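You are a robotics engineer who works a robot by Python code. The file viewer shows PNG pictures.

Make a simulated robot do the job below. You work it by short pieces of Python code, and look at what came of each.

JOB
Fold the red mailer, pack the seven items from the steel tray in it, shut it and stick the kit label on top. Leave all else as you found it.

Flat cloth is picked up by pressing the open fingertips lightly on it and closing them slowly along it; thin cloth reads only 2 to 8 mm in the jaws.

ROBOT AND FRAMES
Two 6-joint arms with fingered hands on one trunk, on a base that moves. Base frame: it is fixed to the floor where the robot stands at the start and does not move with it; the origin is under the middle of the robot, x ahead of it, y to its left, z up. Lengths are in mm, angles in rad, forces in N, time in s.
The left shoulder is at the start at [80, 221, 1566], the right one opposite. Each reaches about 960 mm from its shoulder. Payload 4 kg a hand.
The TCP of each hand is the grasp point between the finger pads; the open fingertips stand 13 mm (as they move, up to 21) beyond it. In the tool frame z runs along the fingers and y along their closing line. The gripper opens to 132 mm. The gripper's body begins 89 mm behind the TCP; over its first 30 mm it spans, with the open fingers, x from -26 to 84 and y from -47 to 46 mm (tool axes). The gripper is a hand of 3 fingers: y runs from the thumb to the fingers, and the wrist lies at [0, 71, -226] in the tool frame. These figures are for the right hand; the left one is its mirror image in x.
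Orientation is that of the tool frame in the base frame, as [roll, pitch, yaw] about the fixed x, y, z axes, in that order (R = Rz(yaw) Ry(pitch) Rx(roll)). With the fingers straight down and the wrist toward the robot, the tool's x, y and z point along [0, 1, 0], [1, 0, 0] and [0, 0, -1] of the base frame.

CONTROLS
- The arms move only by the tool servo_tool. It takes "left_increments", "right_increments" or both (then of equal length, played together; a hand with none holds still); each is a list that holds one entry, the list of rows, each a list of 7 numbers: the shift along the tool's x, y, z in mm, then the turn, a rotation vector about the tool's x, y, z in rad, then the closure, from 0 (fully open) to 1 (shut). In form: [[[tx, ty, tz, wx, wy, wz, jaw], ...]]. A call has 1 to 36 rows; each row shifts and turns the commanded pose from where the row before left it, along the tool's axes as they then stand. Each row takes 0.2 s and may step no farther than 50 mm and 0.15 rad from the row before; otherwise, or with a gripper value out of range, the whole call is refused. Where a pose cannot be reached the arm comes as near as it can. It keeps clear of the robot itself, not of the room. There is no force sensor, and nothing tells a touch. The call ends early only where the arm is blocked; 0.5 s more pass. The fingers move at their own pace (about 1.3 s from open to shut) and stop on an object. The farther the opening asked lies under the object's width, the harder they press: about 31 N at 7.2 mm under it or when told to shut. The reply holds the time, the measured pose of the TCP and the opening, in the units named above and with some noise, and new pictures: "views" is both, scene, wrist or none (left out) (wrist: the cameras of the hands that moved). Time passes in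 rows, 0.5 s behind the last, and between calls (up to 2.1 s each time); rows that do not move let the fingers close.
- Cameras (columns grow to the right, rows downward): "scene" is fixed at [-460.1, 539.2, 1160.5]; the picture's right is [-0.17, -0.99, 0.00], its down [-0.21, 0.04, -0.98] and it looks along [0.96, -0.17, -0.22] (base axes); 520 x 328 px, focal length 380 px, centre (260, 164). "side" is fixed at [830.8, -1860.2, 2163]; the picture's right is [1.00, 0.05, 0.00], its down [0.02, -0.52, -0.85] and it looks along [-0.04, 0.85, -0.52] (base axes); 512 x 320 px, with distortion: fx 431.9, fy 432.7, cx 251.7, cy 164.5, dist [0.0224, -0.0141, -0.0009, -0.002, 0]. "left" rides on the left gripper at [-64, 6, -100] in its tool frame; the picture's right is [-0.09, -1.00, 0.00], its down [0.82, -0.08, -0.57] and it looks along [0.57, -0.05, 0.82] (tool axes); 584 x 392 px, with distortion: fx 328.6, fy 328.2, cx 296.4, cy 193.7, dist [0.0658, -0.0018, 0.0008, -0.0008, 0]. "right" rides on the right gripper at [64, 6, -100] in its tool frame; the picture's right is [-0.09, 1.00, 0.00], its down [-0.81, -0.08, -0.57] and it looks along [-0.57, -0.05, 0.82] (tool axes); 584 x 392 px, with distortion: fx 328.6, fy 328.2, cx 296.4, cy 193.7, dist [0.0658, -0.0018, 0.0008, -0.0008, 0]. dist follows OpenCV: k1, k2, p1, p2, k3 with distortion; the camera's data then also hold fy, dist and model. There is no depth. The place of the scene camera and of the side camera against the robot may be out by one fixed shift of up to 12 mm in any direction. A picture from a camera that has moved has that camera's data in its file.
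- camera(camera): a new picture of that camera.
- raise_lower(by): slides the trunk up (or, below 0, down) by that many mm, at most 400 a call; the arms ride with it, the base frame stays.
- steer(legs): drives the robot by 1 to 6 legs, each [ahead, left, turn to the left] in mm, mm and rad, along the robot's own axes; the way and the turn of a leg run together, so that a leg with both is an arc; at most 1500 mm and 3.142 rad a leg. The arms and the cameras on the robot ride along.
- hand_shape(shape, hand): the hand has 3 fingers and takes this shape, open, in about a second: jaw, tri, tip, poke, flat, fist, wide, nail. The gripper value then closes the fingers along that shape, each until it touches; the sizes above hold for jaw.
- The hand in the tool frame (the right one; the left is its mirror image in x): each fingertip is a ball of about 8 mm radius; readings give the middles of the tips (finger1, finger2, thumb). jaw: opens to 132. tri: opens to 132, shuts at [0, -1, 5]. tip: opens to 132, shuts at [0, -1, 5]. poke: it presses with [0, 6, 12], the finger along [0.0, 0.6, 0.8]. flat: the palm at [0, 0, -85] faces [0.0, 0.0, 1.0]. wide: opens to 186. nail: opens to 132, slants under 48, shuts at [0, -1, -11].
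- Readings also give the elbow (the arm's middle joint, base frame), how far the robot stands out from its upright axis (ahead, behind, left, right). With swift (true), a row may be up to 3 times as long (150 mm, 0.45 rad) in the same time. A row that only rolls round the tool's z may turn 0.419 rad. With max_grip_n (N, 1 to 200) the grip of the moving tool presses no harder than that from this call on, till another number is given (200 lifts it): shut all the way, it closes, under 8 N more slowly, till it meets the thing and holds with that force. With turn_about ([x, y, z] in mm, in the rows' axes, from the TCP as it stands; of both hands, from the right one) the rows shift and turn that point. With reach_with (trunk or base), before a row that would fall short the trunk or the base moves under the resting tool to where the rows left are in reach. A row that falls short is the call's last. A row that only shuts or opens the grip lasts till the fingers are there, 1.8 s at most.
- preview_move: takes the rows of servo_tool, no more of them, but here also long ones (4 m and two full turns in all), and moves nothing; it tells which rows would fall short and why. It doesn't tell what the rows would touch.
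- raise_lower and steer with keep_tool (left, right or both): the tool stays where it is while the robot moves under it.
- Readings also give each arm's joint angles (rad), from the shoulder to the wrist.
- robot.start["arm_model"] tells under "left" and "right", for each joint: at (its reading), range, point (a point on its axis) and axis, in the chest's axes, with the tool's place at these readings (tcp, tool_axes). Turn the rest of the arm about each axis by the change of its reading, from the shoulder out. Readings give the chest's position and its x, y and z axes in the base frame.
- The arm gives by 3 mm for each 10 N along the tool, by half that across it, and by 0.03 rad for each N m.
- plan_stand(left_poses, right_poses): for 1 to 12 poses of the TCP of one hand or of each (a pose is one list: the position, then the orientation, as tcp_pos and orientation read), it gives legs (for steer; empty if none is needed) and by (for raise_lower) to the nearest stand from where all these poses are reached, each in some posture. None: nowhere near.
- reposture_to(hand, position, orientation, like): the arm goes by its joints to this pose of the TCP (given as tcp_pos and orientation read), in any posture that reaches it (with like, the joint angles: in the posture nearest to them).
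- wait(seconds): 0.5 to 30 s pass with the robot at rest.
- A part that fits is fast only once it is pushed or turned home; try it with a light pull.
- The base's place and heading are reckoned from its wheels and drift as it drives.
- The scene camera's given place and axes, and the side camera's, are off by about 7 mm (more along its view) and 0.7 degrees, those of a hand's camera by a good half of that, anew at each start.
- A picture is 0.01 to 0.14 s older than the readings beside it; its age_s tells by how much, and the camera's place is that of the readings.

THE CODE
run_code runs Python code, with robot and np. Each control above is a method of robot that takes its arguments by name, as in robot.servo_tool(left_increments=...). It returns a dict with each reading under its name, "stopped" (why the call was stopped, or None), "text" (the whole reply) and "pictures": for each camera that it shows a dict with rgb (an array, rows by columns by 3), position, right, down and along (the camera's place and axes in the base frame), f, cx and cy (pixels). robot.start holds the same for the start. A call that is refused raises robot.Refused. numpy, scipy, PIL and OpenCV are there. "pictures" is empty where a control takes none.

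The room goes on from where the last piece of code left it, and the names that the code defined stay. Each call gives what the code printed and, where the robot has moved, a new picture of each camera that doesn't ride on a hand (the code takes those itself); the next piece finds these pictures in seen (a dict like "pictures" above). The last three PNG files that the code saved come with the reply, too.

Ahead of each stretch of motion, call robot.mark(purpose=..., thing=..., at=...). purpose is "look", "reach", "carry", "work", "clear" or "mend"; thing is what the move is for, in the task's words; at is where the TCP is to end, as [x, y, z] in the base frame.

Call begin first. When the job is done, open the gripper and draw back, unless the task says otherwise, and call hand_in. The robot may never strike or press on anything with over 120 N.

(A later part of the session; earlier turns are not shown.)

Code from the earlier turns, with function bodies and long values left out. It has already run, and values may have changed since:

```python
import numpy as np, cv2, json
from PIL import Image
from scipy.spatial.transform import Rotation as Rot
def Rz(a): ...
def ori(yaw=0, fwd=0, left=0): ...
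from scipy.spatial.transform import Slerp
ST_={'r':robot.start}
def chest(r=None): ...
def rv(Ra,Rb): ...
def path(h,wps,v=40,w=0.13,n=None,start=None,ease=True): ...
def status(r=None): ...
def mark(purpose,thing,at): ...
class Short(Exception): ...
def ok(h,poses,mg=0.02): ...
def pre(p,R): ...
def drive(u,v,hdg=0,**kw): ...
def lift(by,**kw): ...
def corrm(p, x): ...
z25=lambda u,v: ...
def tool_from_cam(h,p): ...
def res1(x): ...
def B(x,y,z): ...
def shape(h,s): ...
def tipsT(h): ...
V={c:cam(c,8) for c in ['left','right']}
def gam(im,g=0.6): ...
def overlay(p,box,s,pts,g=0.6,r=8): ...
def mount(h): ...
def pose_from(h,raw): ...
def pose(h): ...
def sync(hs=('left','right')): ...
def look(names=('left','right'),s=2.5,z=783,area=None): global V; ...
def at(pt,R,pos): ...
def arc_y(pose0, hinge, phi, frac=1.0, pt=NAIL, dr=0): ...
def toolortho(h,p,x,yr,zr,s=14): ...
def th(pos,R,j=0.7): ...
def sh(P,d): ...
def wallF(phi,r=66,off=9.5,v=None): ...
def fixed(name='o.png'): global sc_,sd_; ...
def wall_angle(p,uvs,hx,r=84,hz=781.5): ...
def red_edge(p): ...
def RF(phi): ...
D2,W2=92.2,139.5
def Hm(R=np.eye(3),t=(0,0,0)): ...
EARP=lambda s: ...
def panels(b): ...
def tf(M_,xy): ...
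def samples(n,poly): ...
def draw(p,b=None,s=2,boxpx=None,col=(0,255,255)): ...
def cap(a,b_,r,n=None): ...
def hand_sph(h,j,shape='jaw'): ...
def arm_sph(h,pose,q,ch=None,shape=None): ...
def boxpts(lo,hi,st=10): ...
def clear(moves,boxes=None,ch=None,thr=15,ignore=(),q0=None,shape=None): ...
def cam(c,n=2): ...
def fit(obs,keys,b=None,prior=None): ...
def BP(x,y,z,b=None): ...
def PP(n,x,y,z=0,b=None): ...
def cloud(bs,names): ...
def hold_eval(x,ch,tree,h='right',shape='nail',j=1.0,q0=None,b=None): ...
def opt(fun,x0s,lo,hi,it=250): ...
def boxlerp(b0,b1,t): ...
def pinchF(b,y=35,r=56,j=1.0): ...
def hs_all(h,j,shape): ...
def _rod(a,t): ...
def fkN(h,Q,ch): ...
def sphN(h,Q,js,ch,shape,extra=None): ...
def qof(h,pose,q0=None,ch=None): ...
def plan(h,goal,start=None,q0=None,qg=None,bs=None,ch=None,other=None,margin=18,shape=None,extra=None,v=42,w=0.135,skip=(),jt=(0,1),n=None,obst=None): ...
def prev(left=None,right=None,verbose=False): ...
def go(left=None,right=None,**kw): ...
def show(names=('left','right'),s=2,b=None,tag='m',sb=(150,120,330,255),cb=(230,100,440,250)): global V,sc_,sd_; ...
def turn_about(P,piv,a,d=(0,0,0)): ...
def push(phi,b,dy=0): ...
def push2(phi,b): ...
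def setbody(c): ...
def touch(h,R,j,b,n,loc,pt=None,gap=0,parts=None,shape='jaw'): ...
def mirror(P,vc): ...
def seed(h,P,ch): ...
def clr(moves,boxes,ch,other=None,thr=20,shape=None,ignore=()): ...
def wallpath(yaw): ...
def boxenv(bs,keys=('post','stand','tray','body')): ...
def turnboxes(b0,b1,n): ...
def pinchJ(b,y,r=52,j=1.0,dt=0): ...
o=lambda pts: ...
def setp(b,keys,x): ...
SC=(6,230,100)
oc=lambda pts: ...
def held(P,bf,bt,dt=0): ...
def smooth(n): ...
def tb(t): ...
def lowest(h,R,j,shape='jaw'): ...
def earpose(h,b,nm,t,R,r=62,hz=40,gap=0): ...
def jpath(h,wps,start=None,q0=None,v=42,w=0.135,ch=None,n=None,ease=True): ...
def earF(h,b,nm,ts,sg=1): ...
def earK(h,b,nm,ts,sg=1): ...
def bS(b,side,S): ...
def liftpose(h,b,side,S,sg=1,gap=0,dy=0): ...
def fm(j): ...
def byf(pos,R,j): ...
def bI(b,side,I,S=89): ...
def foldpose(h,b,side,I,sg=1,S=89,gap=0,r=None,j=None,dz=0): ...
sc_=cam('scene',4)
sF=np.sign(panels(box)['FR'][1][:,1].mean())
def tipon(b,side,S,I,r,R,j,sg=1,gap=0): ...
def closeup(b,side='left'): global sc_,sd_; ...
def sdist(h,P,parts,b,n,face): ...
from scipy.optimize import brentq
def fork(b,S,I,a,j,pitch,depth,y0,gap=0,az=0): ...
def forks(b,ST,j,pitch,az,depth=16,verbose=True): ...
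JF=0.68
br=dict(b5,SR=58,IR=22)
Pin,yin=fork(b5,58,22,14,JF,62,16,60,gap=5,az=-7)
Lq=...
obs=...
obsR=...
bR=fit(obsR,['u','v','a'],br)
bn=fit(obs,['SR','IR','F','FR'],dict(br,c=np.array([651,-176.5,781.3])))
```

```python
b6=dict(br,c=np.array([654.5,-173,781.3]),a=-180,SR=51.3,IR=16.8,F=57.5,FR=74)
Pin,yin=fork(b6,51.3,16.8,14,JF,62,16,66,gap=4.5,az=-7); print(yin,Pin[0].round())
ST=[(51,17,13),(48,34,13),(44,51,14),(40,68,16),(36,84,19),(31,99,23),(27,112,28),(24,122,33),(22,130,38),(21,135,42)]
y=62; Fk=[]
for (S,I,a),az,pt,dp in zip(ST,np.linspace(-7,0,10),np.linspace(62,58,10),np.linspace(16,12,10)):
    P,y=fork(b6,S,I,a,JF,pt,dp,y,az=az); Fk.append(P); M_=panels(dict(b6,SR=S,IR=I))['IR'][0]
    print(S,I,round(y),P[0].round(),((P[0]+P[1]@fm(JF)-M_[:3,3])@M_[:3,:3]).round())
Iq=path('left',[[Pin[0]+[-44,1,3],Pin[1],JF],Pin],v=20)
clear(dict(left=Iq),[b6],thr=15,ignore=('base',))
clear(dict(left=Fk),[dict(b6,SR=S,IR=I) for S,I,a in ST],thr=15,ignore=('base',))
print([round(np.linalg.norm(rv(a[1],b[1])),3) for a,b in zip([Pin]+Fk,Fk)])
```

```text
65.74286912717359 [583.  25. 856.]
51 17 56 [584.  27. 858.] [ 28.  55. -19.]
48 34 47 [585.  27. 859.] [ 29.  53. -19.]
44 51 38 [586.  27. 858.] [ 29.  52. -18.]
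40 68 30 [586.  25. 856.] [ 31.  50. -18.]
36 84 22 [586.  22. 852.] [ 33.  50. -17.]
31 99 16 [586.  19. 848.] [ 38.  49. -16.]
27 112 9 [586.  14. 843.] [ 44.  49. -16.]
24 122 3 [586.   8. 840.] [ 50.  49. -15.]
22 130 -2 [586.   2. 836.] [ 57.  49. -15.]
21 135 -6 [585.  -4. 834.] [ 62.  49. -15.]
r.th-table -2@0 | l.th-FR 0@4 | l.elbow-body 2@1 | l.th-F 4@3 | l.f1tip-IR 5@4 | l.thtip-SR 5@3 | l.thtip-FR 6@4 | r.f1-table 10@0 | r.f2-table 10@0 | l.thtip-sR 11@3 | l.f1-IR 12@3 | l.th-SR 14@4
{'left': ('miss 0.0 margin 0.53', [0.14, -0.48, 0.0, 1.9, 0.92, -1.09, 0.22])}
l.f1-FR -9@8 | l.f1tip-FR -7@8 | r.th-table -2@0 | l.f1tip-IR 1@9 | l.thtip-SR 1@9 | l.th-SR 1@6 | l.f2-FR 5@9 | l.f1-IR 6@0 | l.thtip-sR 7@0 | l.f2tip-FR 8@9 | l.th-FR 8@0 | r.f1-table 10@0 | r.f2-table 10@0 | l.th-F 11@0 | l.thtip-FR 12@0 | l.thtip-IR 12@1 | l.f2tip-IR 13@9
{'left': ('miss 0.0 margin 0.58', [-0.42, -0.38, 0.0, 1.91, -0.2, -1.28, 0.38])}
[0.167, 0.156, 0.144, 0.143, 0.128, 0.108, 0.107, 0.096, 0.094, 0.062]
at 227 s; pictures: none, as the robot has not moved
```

```python
Pin,yin=fork(b6,51.3,16.8,9,JF,59,15,66,gap=4,az=-2); print(yin,Pin[0].round())
ST=[(51,17,10),(48,34,12),(44,51,14),(40,68,16),(35,84,19),(30,99,23),(25,112,28),(21,122,33),(19,130,38),(18,136,43)]
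y=62; Fk=[]
for (S,I,a),az,pt,dp in zip(ST,np.linspace(-2,0,10),np.linspace(59,60,10),np.linspace(15,12,10)):
    P,y=fork(b6,S,I,a,JF,pt,dp,y,az=az); Fk.append(P)
Iq=path('left',[[Pin[0]+[-44,0,3],Pin[1],JF],Pin],v=20)
Fq=path('left',Fk,start=Pin,v=14,w=0.125); print(len(Iq),len(Fq))
clear(dict(left=Iq),[b6],thr=15,ignore=('base',))
clear(dict(left=Fk),[dict(b6,SR=S,IR=I) for S,I,a in ST],thr=15,ignore=('base',))
if prev(left=Iq+Fq):
    mark('work','red mailer: crease the top fold of the left wall',Fk[-1][0])
    go(left=Iq+Fq[:7],quiet=False,tol=18)
    print(ST_['r']['left_fingertips'])
    box=dict(b6,SR=37,IR=78); show(names=('left',))
```

```text
60.79966456939038 [581.  28. 861.]
5 11
r.th-table -2@0 | l.th-FR 0@4 | l.f1tip-IR 5@4 | l.thtip-SR 5@4 | l.th-F 6@3 | l.thtip-sR 7@3 | l.thtip-FR 8@4 | l.f1-IR 10@4 | r.f1-table 10@0 | r.f2-table 10@0 | l.thtip-IR 11@4 | l.th-SR 14@4
{'left': ('miss 0.0 margin 0.52', [0.05, -0.49, 0.0, 1.97, 0.77, -1.05, 0.4])}
l.f1-FR -6@8 | l.f1tip-FR -5@9 | r.th-table -2@0 | l.f1tip-IR 1@7 | l.thtip-SR 1@9 | l.th-SR 1@4 | l.f1-IR 2@0 | l.thtip-sR 5@0 | l.f2-FR 6@9 | l.th-FR 6@0 | l.f2tip-FR 8@9 | l.thtip-IR 10@0 | l.th-F 10@0 | r.f1-table 10@0 | r.f2-table 10@0 | l.f2tip-IR 13@8 | l.thtip-FR 13@0
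{'left': ('miss 0.0 margin 0.57', [-0.43, -0.39, 0.0, 1.9, -0.22, -1.23, 0.4])}
{"left joints allow a turn about the tool's z of": [3.665, -2.269]}
left [585.5  22.1 852.1] err [-0.1  0.6  3.8] rot [-0.2 -0.2  0.3] gap 41.0 q [-0.19 -0.45  0.    2.    0.14 -1.16  0.35]
right [ 650.4 -206.2  791.1] err [2.9 0.7 7. ] rot [-0.1 -0.6 -0.1] gap 0.0 q [-0.31  0.2   0.    1.38 -0.34 -1.67 -1.28]
t 230.3 chest [ 136.9 -135.7 1424.1] stopped None
[[-11.9, 30.6, 4.1], [11.7, 29.0, 4.9], [-0.4, -26.6, 4.0]]
at 230 s; pictures: scene, side, m1.png, m2.png
```

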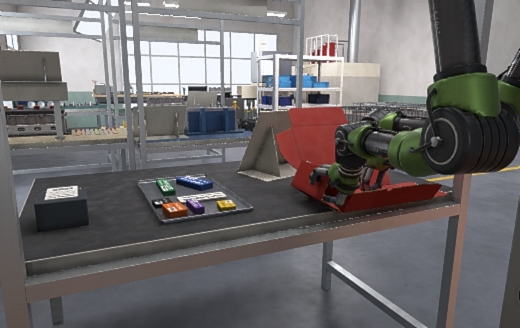

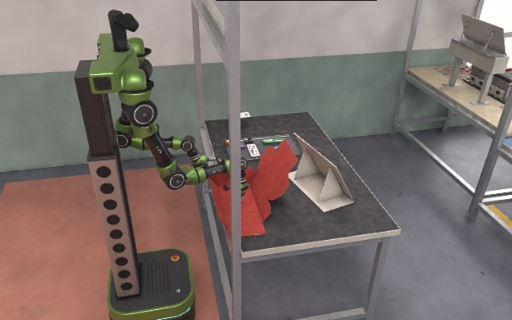

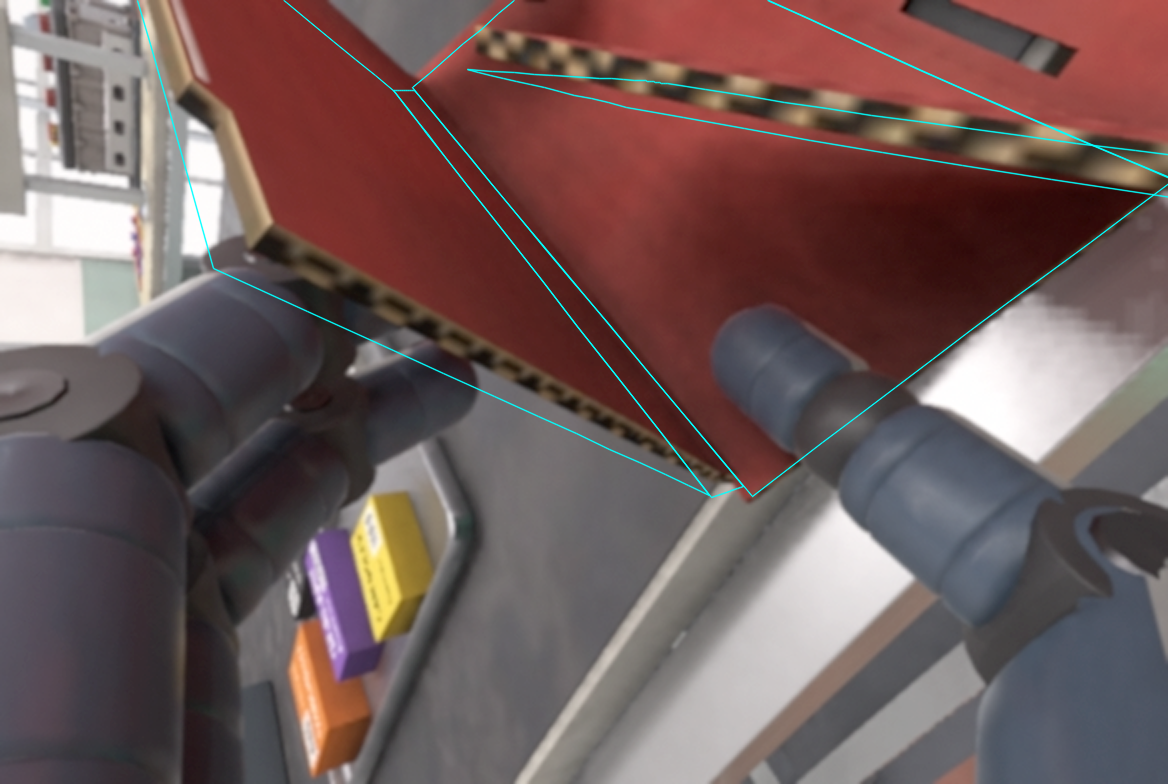

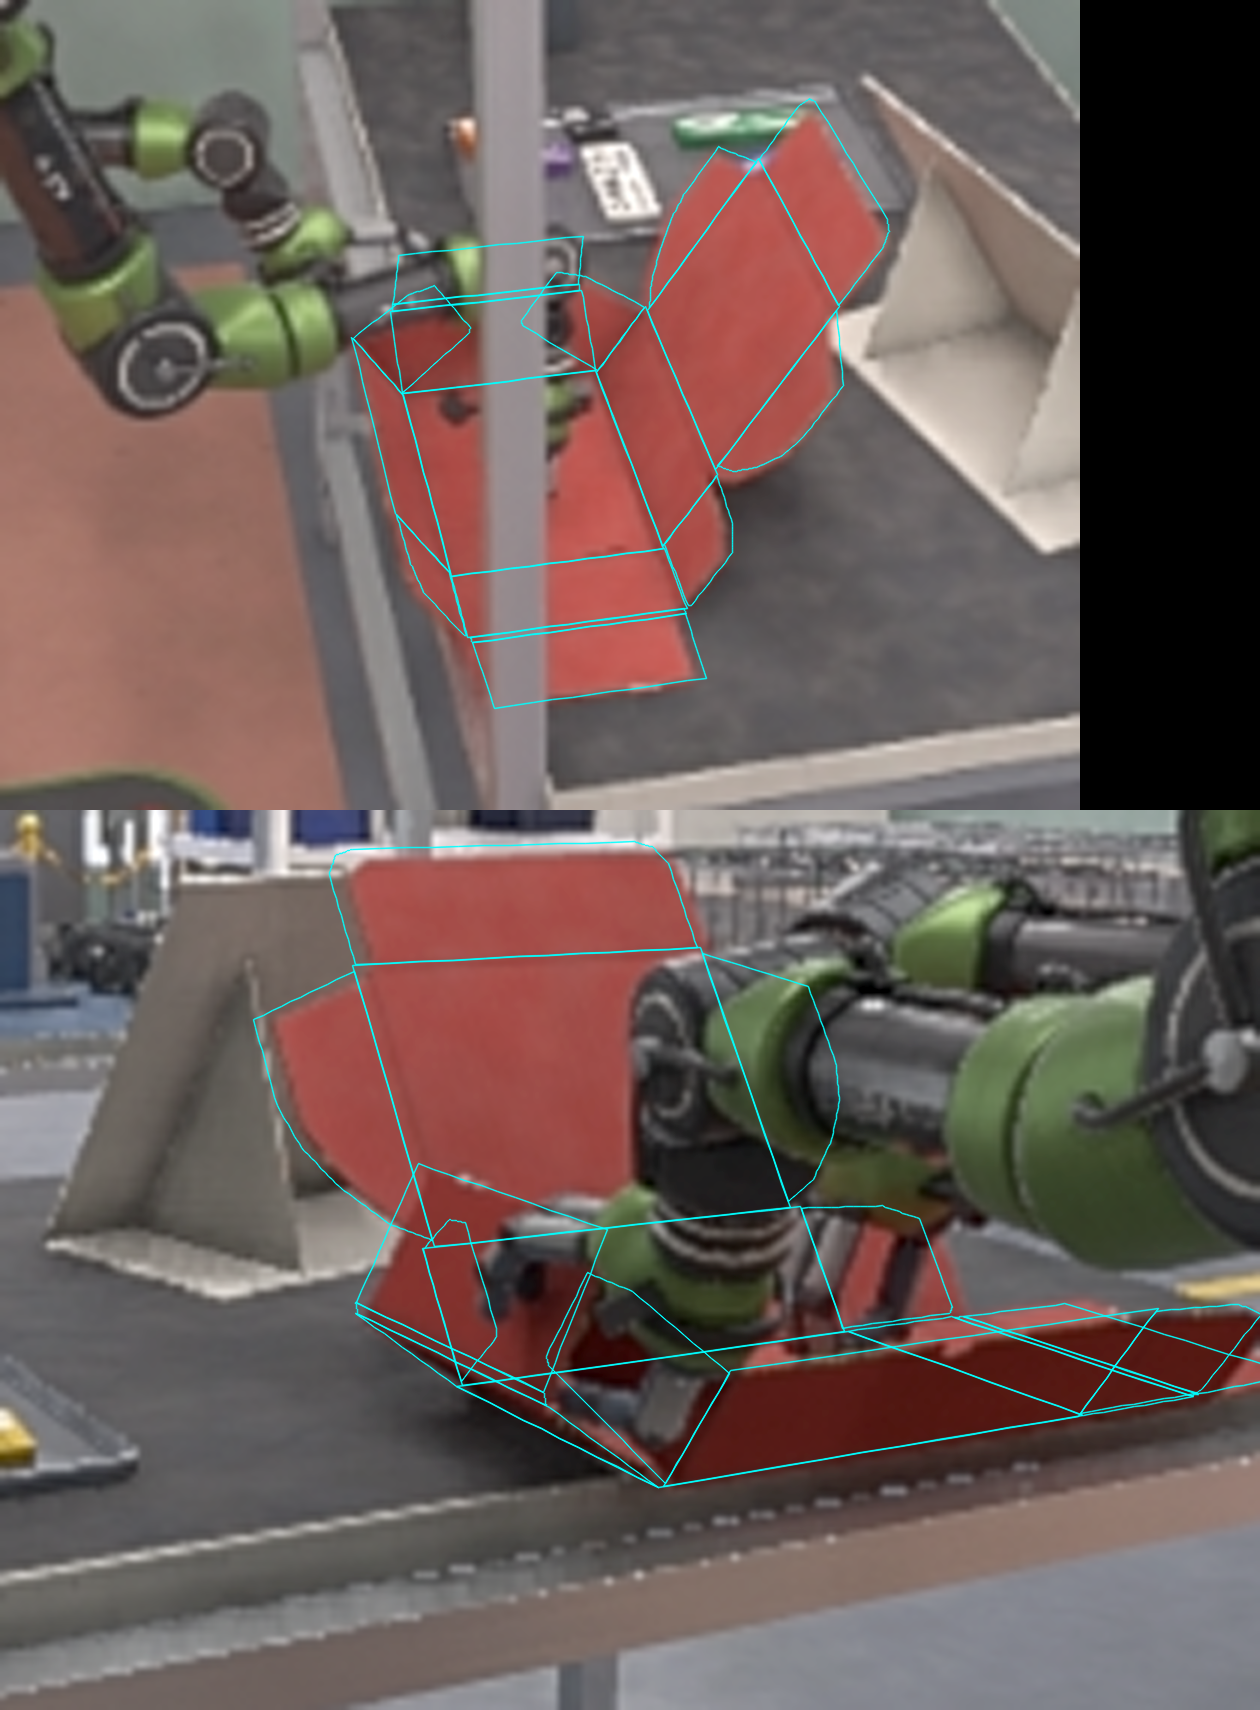

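```python
go(left=Fq[7:],quiet=False,tol=18)
print(ST_['r']['left_fingertips'])
box=dict(b6,SR=19,IR=135); show(names=('left',))
```

```text
{"left joints allow a turn about the tool's z of": [3.316, -2.443]}
left [585.6  -2.2 836.2] err [1.2 1.1 3.4] rot [ 0.2 -0.5 -0.1] gap 44.3 q [-0.44 -0.4   0.    1.92 -0.23 -1.23  0.41]
right [ 650.2 -206.3  791.1] err [2.7 0.6 7. ] rot [-0.1 -0.6 -0.1] gap 0.0 q [-0.31  0.2   0.    1.38 -0.34 -1.67 -1.28]
t 231.8 chest [ 137.2 -135.7 1424.1] stopped None
[[-11.9, 29.2, 4.8], [11.7, 29.0, 4.9], [0.0, -33.0, 3.6]]
at 232 s; pictures: scene, side, m1.png, m2.png
```

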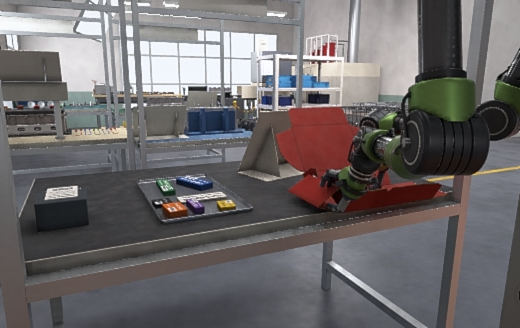

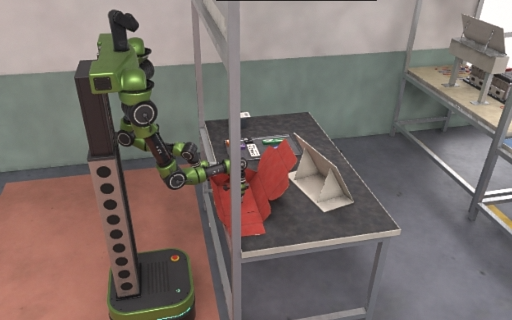

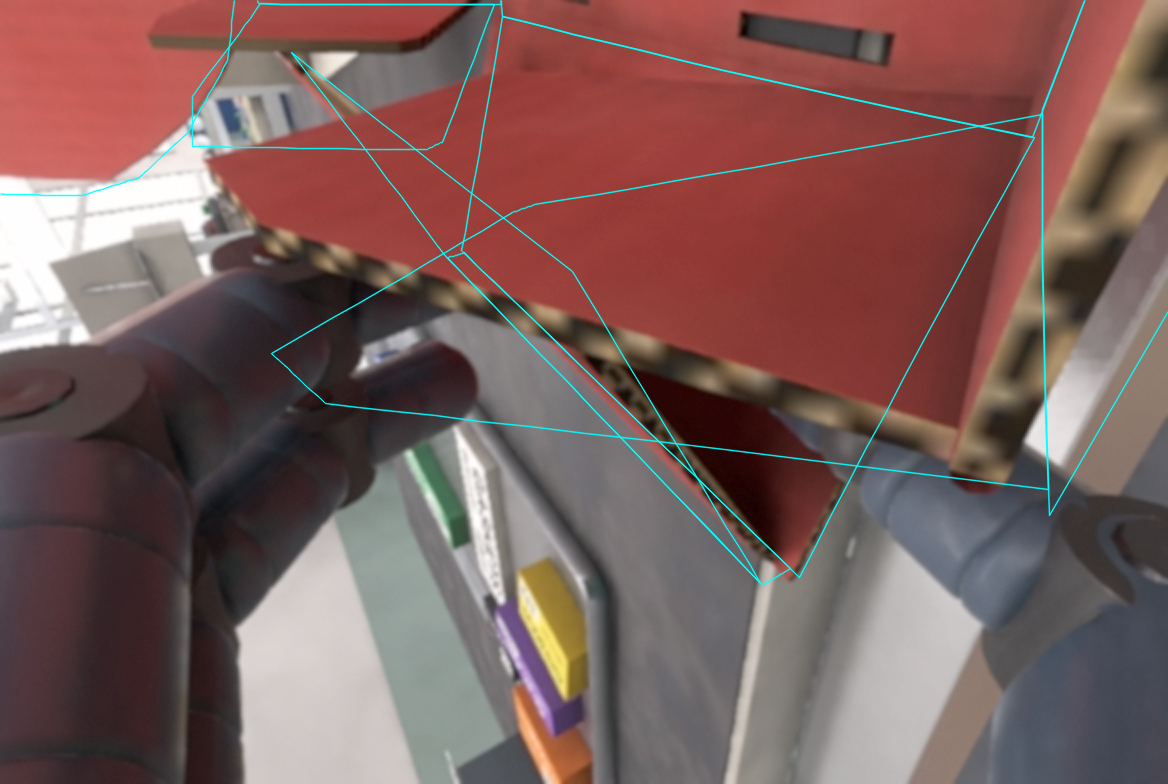

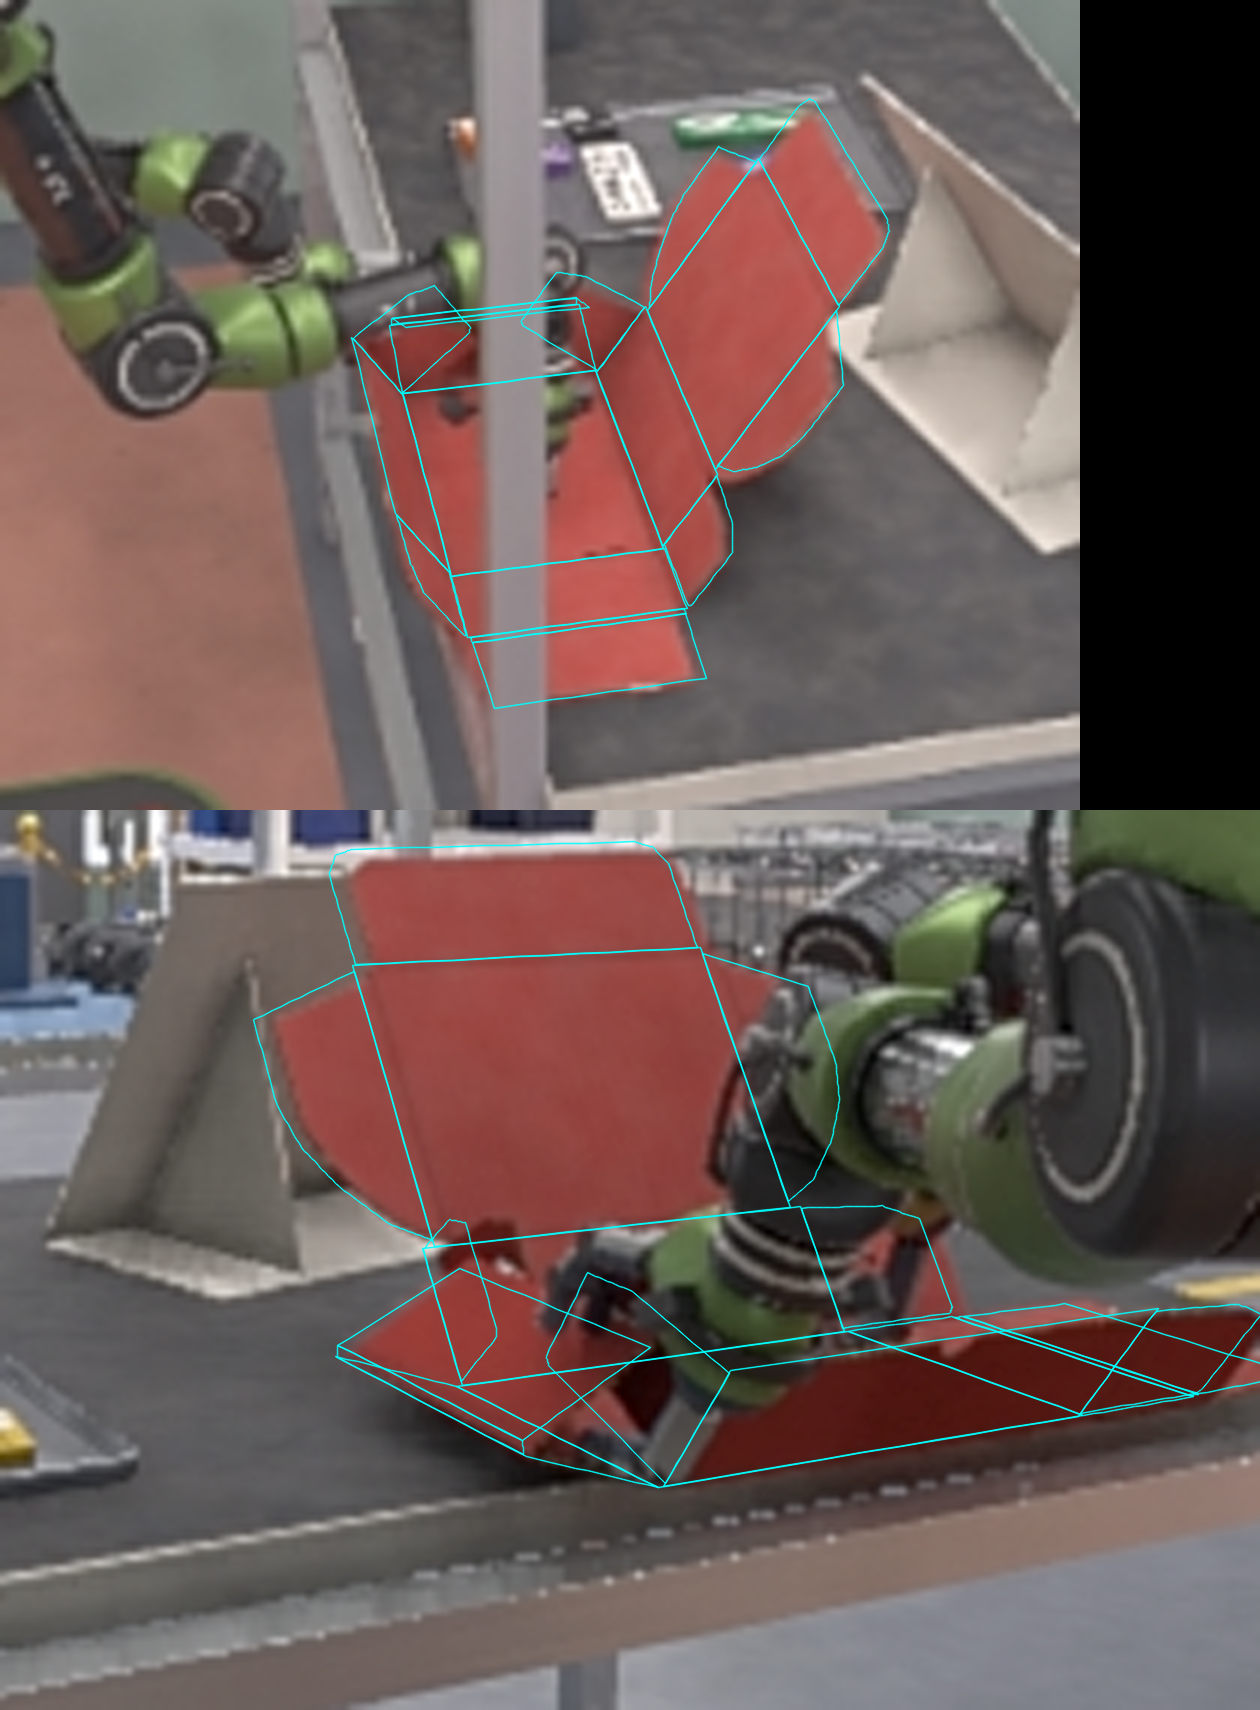

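```python
def fork2(h,b,side,S,I,rt,j,pitch,sg=1,gap=0,y0=0):
    bb=dict(b,**{'S'+side:S,'I'+side:I}); M_=panels(bb)['S'+side][0]; tt=fm(j)*[1,-1,1]
    def mk(lean):
        R=Rz(b['a']+180)@ori(-90*sg,pitch,-lean*sg); P=[at(tt,R,PP('S'+side,rt,y0,-12,bb)),R,j]
        P[0]=P[0]+M_[:3,2]*(sdist(h,P,('thtip',),bb,'S'+side,-1)-gap); return P
    ls=np.arange(85,-30,-3.); d=[sdist(h,mk(l),('f1tip','f2tip'),bb,'I'+side,-1)-gap for l in ls]
    k=[i for i in range(len(ls)-1) if 0<d[i]<60 and d[i+1]<=0]
    if not k: print('no fork',S,I,np.round(d)); return None,None,None
    l=brentq(lambda l:sdist(h,mk(l),('f1tip','f2tip'),bb,'I'+side,-1)-gap,ls[k[0]+1],ls[k[0]],xtol=0.1); P=mk(l); Mi=panels(bb)['I'+side][0]
    return P,l,((P[0]+P[1]@fm(j)-Mi[:3,3])@Mi[:3,:3])[0]
b7=dict(b6,c=np.array([651.5,-176,781.3]),a=-180.5,F=58,K=56)
JR=0.55
S2=[(50,72,68),(56,84,68),(64,89,68),(74,89,67),(83,88,66),(87,92,64),(88,102,58),(89,114,50),(89,124,42)]
Gq=[]
for (S,I,rt),pt in zip(S2,np.linspace(12,5,9)):
    P,l,r=fork2('left',b7,'R',S,I,rt,JR,pt); Gq.append(P); print(S,I,round(l),round(r),P[0].round())
def bG(b,S,I,side='R'):
    A=S+I; return dict(b,**{'S'+side:S,'I'+side:I,'F'+side:np.interp(A,[125,150],[75,92]),'K'+side:np.interp(A,[125,150],[75,92]),'F':np.interp(A,[145,180],[b['F'],88]),'K':np.interp(A,[145,180],[b['K'],88])})
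clear(dict(left=Gq),[bG(b7,S,I) for S,I,_ in S2],thr=20,ignore=('base',),q0=dict(left=seed('left',Gq[0],chest())))
```

```text
50 72 78 53 [652.  11. 866.]
56 84 62 55 [652.  -4. 869.]
64 89 50 56 [652. -19. 871.]
74 89 41 56 [652. -35. 872.]
83 88 33 55 [652. -49. 871.]
87 92 27 55 [652. -56. 867.]
88 102 23 56 [652. -59. 858.]
89 114 17 60 [652. -62. 847.]
89 124 12 65 [652. -63. 836.]
r.th-table -2@0 | l.f1tip-IR 1@8 | l.thtip-SR 1@8 | l.f2tip-IR 2@8 | l.thtip-sR 8@0 | l.thtip-FR 9@8 | l.thtip-KR 9@8 | r.f1-table 10@0 | r.f2-table 10@0 | r.cam-F 11@6 | l.thtip-IR 15@0 | l.th-SR 16@8 | l.f1-IR 19@0 | l.th-sR 19@2
{'left': ('miss 0.0 margin 0.21', [-0.38, 0.19, 0.0, 1.51, -0.49, -1.8, -1.24])}
at 232 s; pictures: none, as the robot has not moved
```

```python
y=10; Bk=[]
for S,I,a,dp in ((21,122,33,12),(28,104,25,12),(37,84,19,11),(45,68,15,8)):
    P,y=fork(b6,S,I,a,JF,60,dp,y+15); Bk.append(P); print(round(y),P[0].round())
G0=[Gq[1][0]+[0,46,2],Gq[1][1],JR]
Ph=Bk[-1]; Rm=Slerp([0,1],Rot.from_matrix([Ph[1],G0[1]]))
print('turn',np.linalg.norm(rv(Ph[1],G0[1])))
Aq=path('left',[[Ph[0]+[-30,4,8],Ph[1],0.62],[Ph[0]+[-22,50,8],Rm(0.3).as_matrix(),JR],[G0[0]+[-40,28,2],Rm(0.75).as_matrix(),JR],G0],start=Ph,v=30)
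Bq=path('left',Bk,v=16,w=0.14,ease=False); print(len(Bq),len(Aq))
brest=dict(b7,SR=46,IR=70)
clear(dict(left=Aq),[brest],thr=20,ignore=('base',),q0=dict(left=seed('left',Ph,chest())))
print(prev(left=Bq+Aq))
```

```text
5 [584.  10. 838.]
13 [584.  19. 845.]
19 [583.  21. 853.]
22 [579.  19. 861.]
turn 1.6414101723744892
4 15
l.elbow-body -12@5 | r.th-table -2@0 | l.thtip-SR 4@0 | l.f1tip-IR 10@0 | l.thtip-sR 10@0 | r.f1-table 10@0 | r.f2-table 10@0 | l.thtip-IR 13@0 | l.f2tip-IR 16@14
{'left': ('miss 0.0 margin 0.41', [0.29, 0.09, 0.0, 1.54, 0.4, -1.59, -1.7])}
left hand would fall short: row 9, 10, 11, 12, 13, 14, 15, 16, 17, 18, 19 (row 9: the arm would meet the robot's body; short by 9.0 mm and 0.087 rad; another posture of the arm reaches the last pose; with reach_with the robot looks for a place from which the rows are in reach)
False
at 232 s; pictures: scene, side
```

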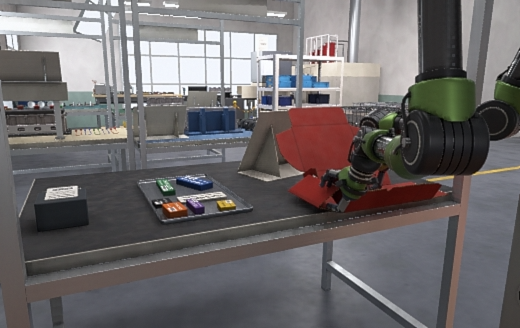

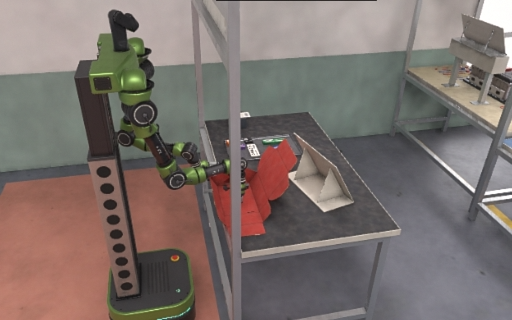

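```python
for w1,w2 in (((-10,46,0),(-55,22,-25)),((-5,44,4),(-45,20,-18)),((-20,42,0),(-65,18,-30))):
    Aq=path('left',[[Ph[0]+[-28,4,8],Ph[1],0.62],[Ph[0]+[-16,48,10],ori(*w1),JR],[G0[0]+[-42,30,4],ori(*w2),JR],G0],start=Ph,v=30)
    print(w1,w2,len(Aq)); clear(dict(left=Aq),[brest],thr=25,ignore=('base',),q0=dict(left=seed('left',Ph,chest())))
```

```text
(-10, 46, 0) (-55, 22, -25) 19
r.th-table -2@0 | l.thtip-SR 4@0 | l.thtip-sR 9@0 | r.f1-table 10@0 | r.f2-table 10@0 | l.f1tip-IR 11@0 | l.thtip-IR 12@0 | l.f2tip-IR 16@18 | l.th-SR 21@0 | l.f1-IR 22@0
{'left': ('miss 0.0 margin 0.13', [0.29, 0.09, 0.0, 1.54, 0.4, -1.59, -1.7])}
(-5, 44, 4) (-45, 20, -18) 20
r.th-table -2@0 | l.thtip-SR 4@0 | l.thtip-sR 9@0 | r.f1-table 10@0 | r.f2-table 10@0 | l.f1tip-IR 11@0 | l.thtip-IR 12@0 | l.f2tip-IR 16@19 | l.th-SR 21@0 | l.f1-IR 22@0
{'left': ('miss 1.0 margin 0.00', [0.29, 0.09, 0.0, 1.54, 0.4, -1.59, -1.7])}
(-20, 42, 0) (-65, 18, -30) 20
r.th-table -2@0 | l.thtip-SR 4@0 | l.thtip-sR 9@0 | r.f1-table 10@0 | r.f2-table 10@0 | l.f1tip-IR 11@0 | l.thtip-IR 12@0 | l.f2tip-IR 16@19 | l.th-SR 21@0 | l.f1-IR 22@0
{'left': ('miss 0.0 margin 0.17', [0.29, 0.09, 0.0, 1.54, 0.4, -1.59, -1.7])}
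at 232 s; pictures: none, as the robot has not moved
```

```python
Aq=path('left',[[Ph[0]+[-28,4,8],Ph[1],0.62],[Ph[0]+[-16,48,10],ori(-14,46,-2),JR],[G0[0]+[-42,30,4],ori(-58,22,-28),JR],G0],start=Ph,v=30)
mark('reach','red mailer: left wall from outside, to roll it over the ears',G0[0])
go(left=Bq+Aq,quiet=False,tol=18)
box=brest; show(names=('left','right'))
```

```text
{"left joints allow a turn about the tool's z of": [1.222, -0.698]}
left [651.5  42.1 870.6] err [-0.6  0.5 -0.1] rot [ 0.1 -0.2 -0.2] gap 58.9 q [ 0.3   0.07  0.    1.57  0.4  -1.6  -1.7 ]
right [ 650.2 -206.2  791.1] err [2.7 0.8 7. ] rot [-0.1 -0.6 -0. ] gap 0.0 q [-0.31  0.2   0.    1.38 -0.34 -1.67 -1.28]
t 237.4 chest [ 137.  -134.5 1423.5] stopped None
at 237 s; pictures: scene, side, m1.png, m2.png
```

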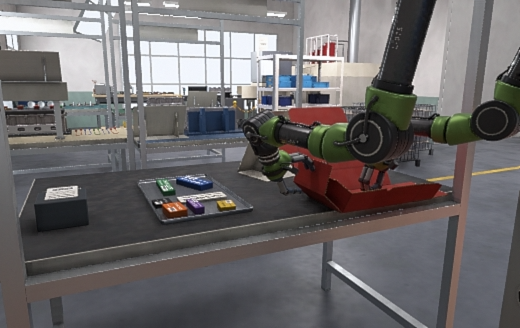

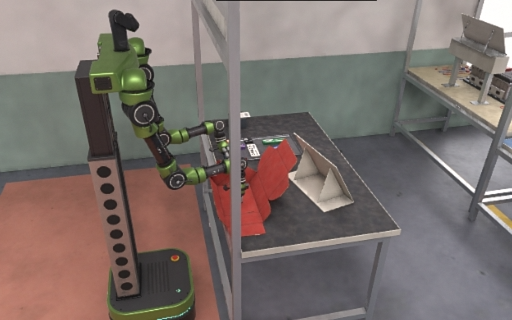

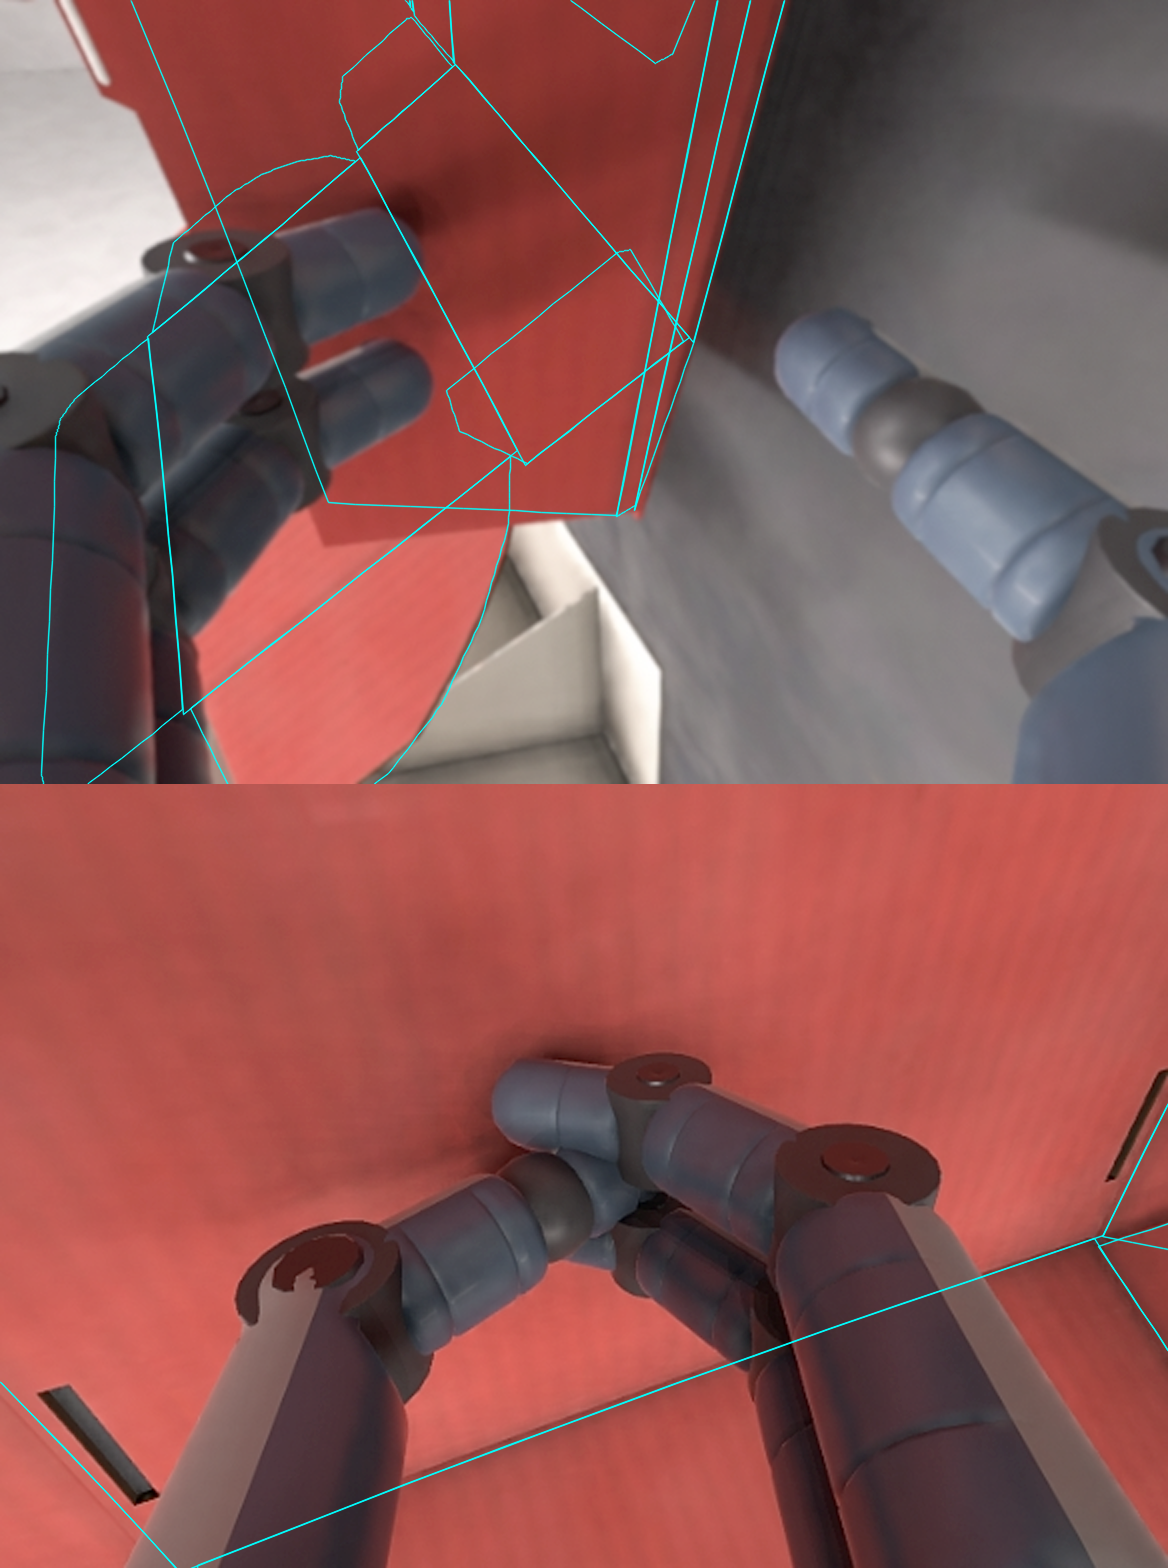

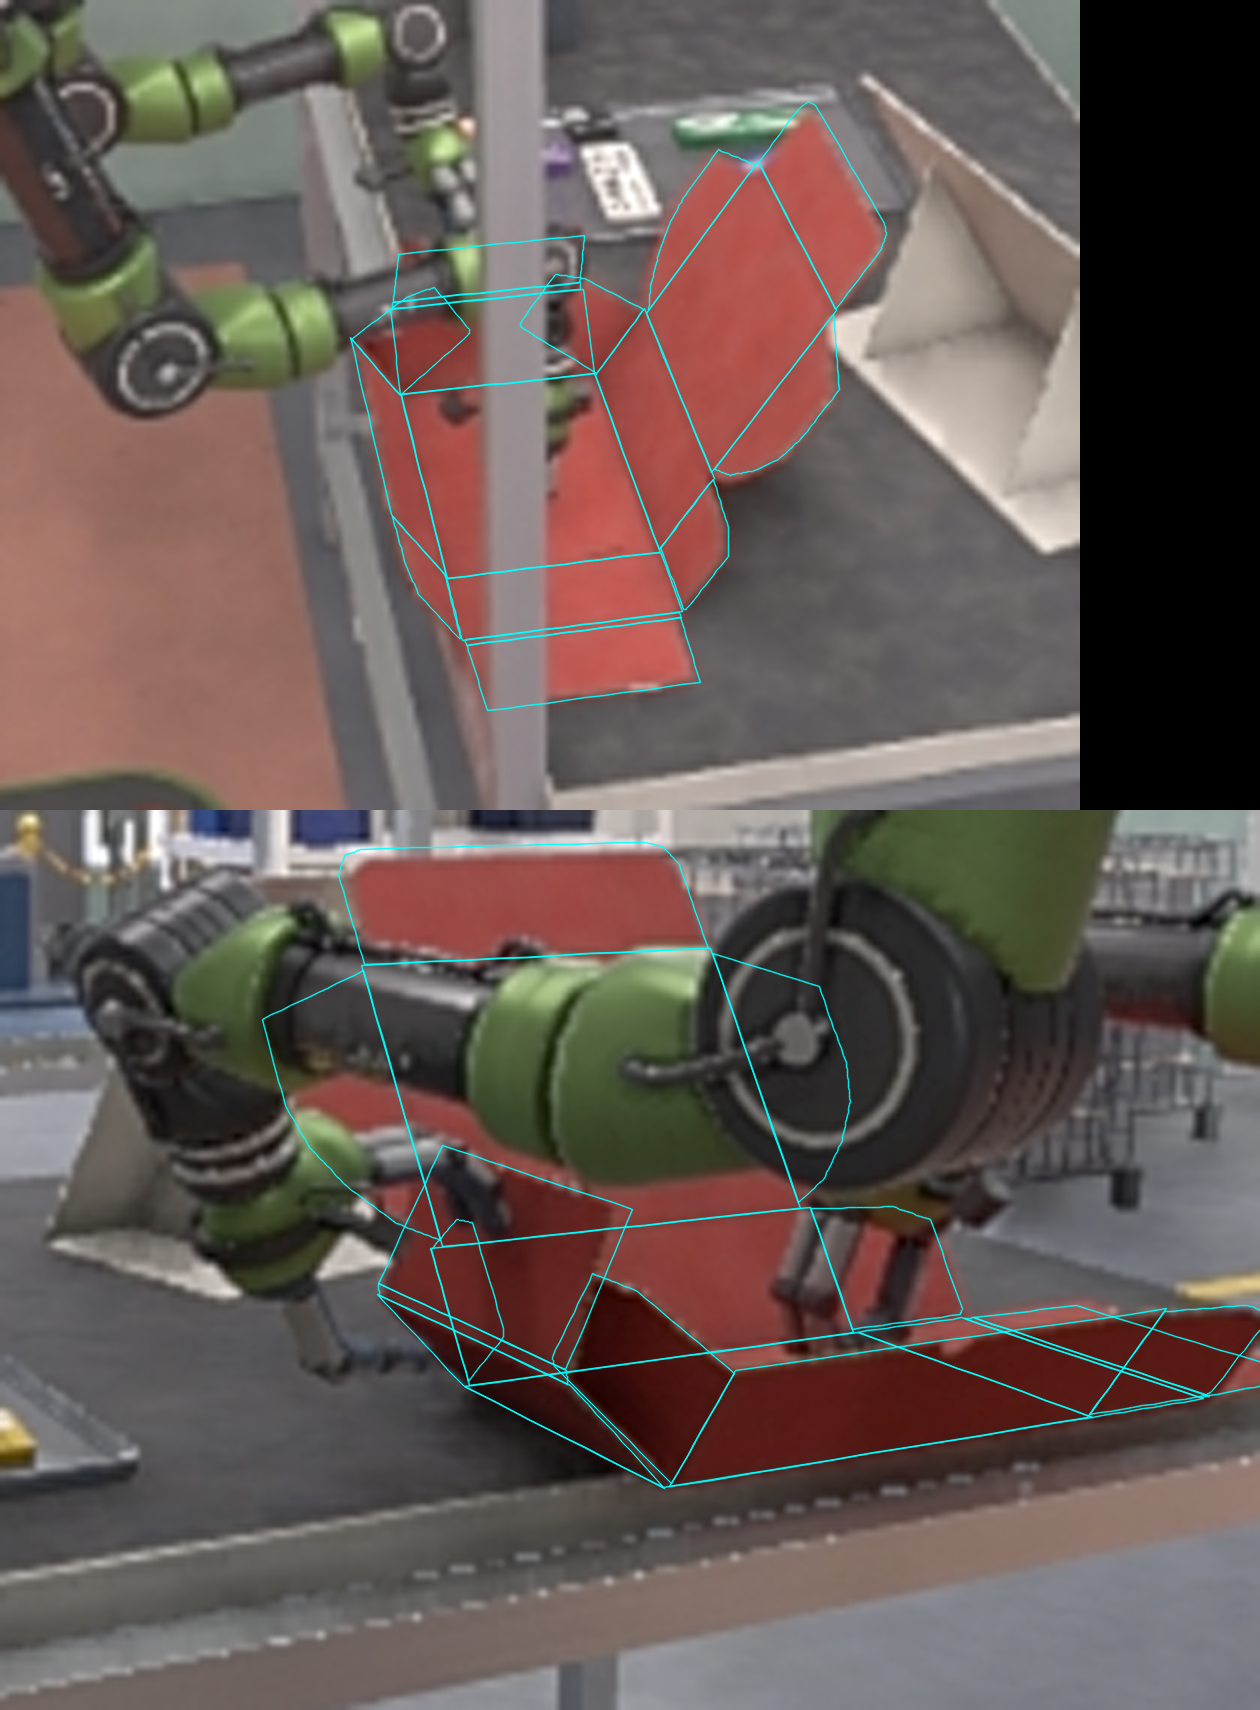

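```python
mark('work','red mailer: roll the left inner wall over the ears',Gq[-1][0])
Lq=path('left',Gq[1:4],v=16,w=0.11)
go(left=Lq,quiet=False,tol=18)
box=bG(b7,74,89); closeup(box)
```

```text
{"left joints allow a turn about the tool's z of": [1.396, -0.524]}
left [651.6 -35.2 871.9] err [-0.4 -0.2  0.1] rot [-0.  -0.1 -0. ] gap 59.5 q [-0.07  0.05  0.    1.74 -0.   -1.66 -1.4 ]
right [ 650.2 -206.2  791.1] err [2.7 0.8 7. ] rot [-0.1 -0.6 -0. ] gap 0.0 q [-0.31  0.2   0.    1.38 -0.34 -1.67 -1.28]
t 239.6 chest [ 136.7 -134.7 1423.5] stopped None
at 240 s; pictures: scene, side, m2.png, m1.png
```

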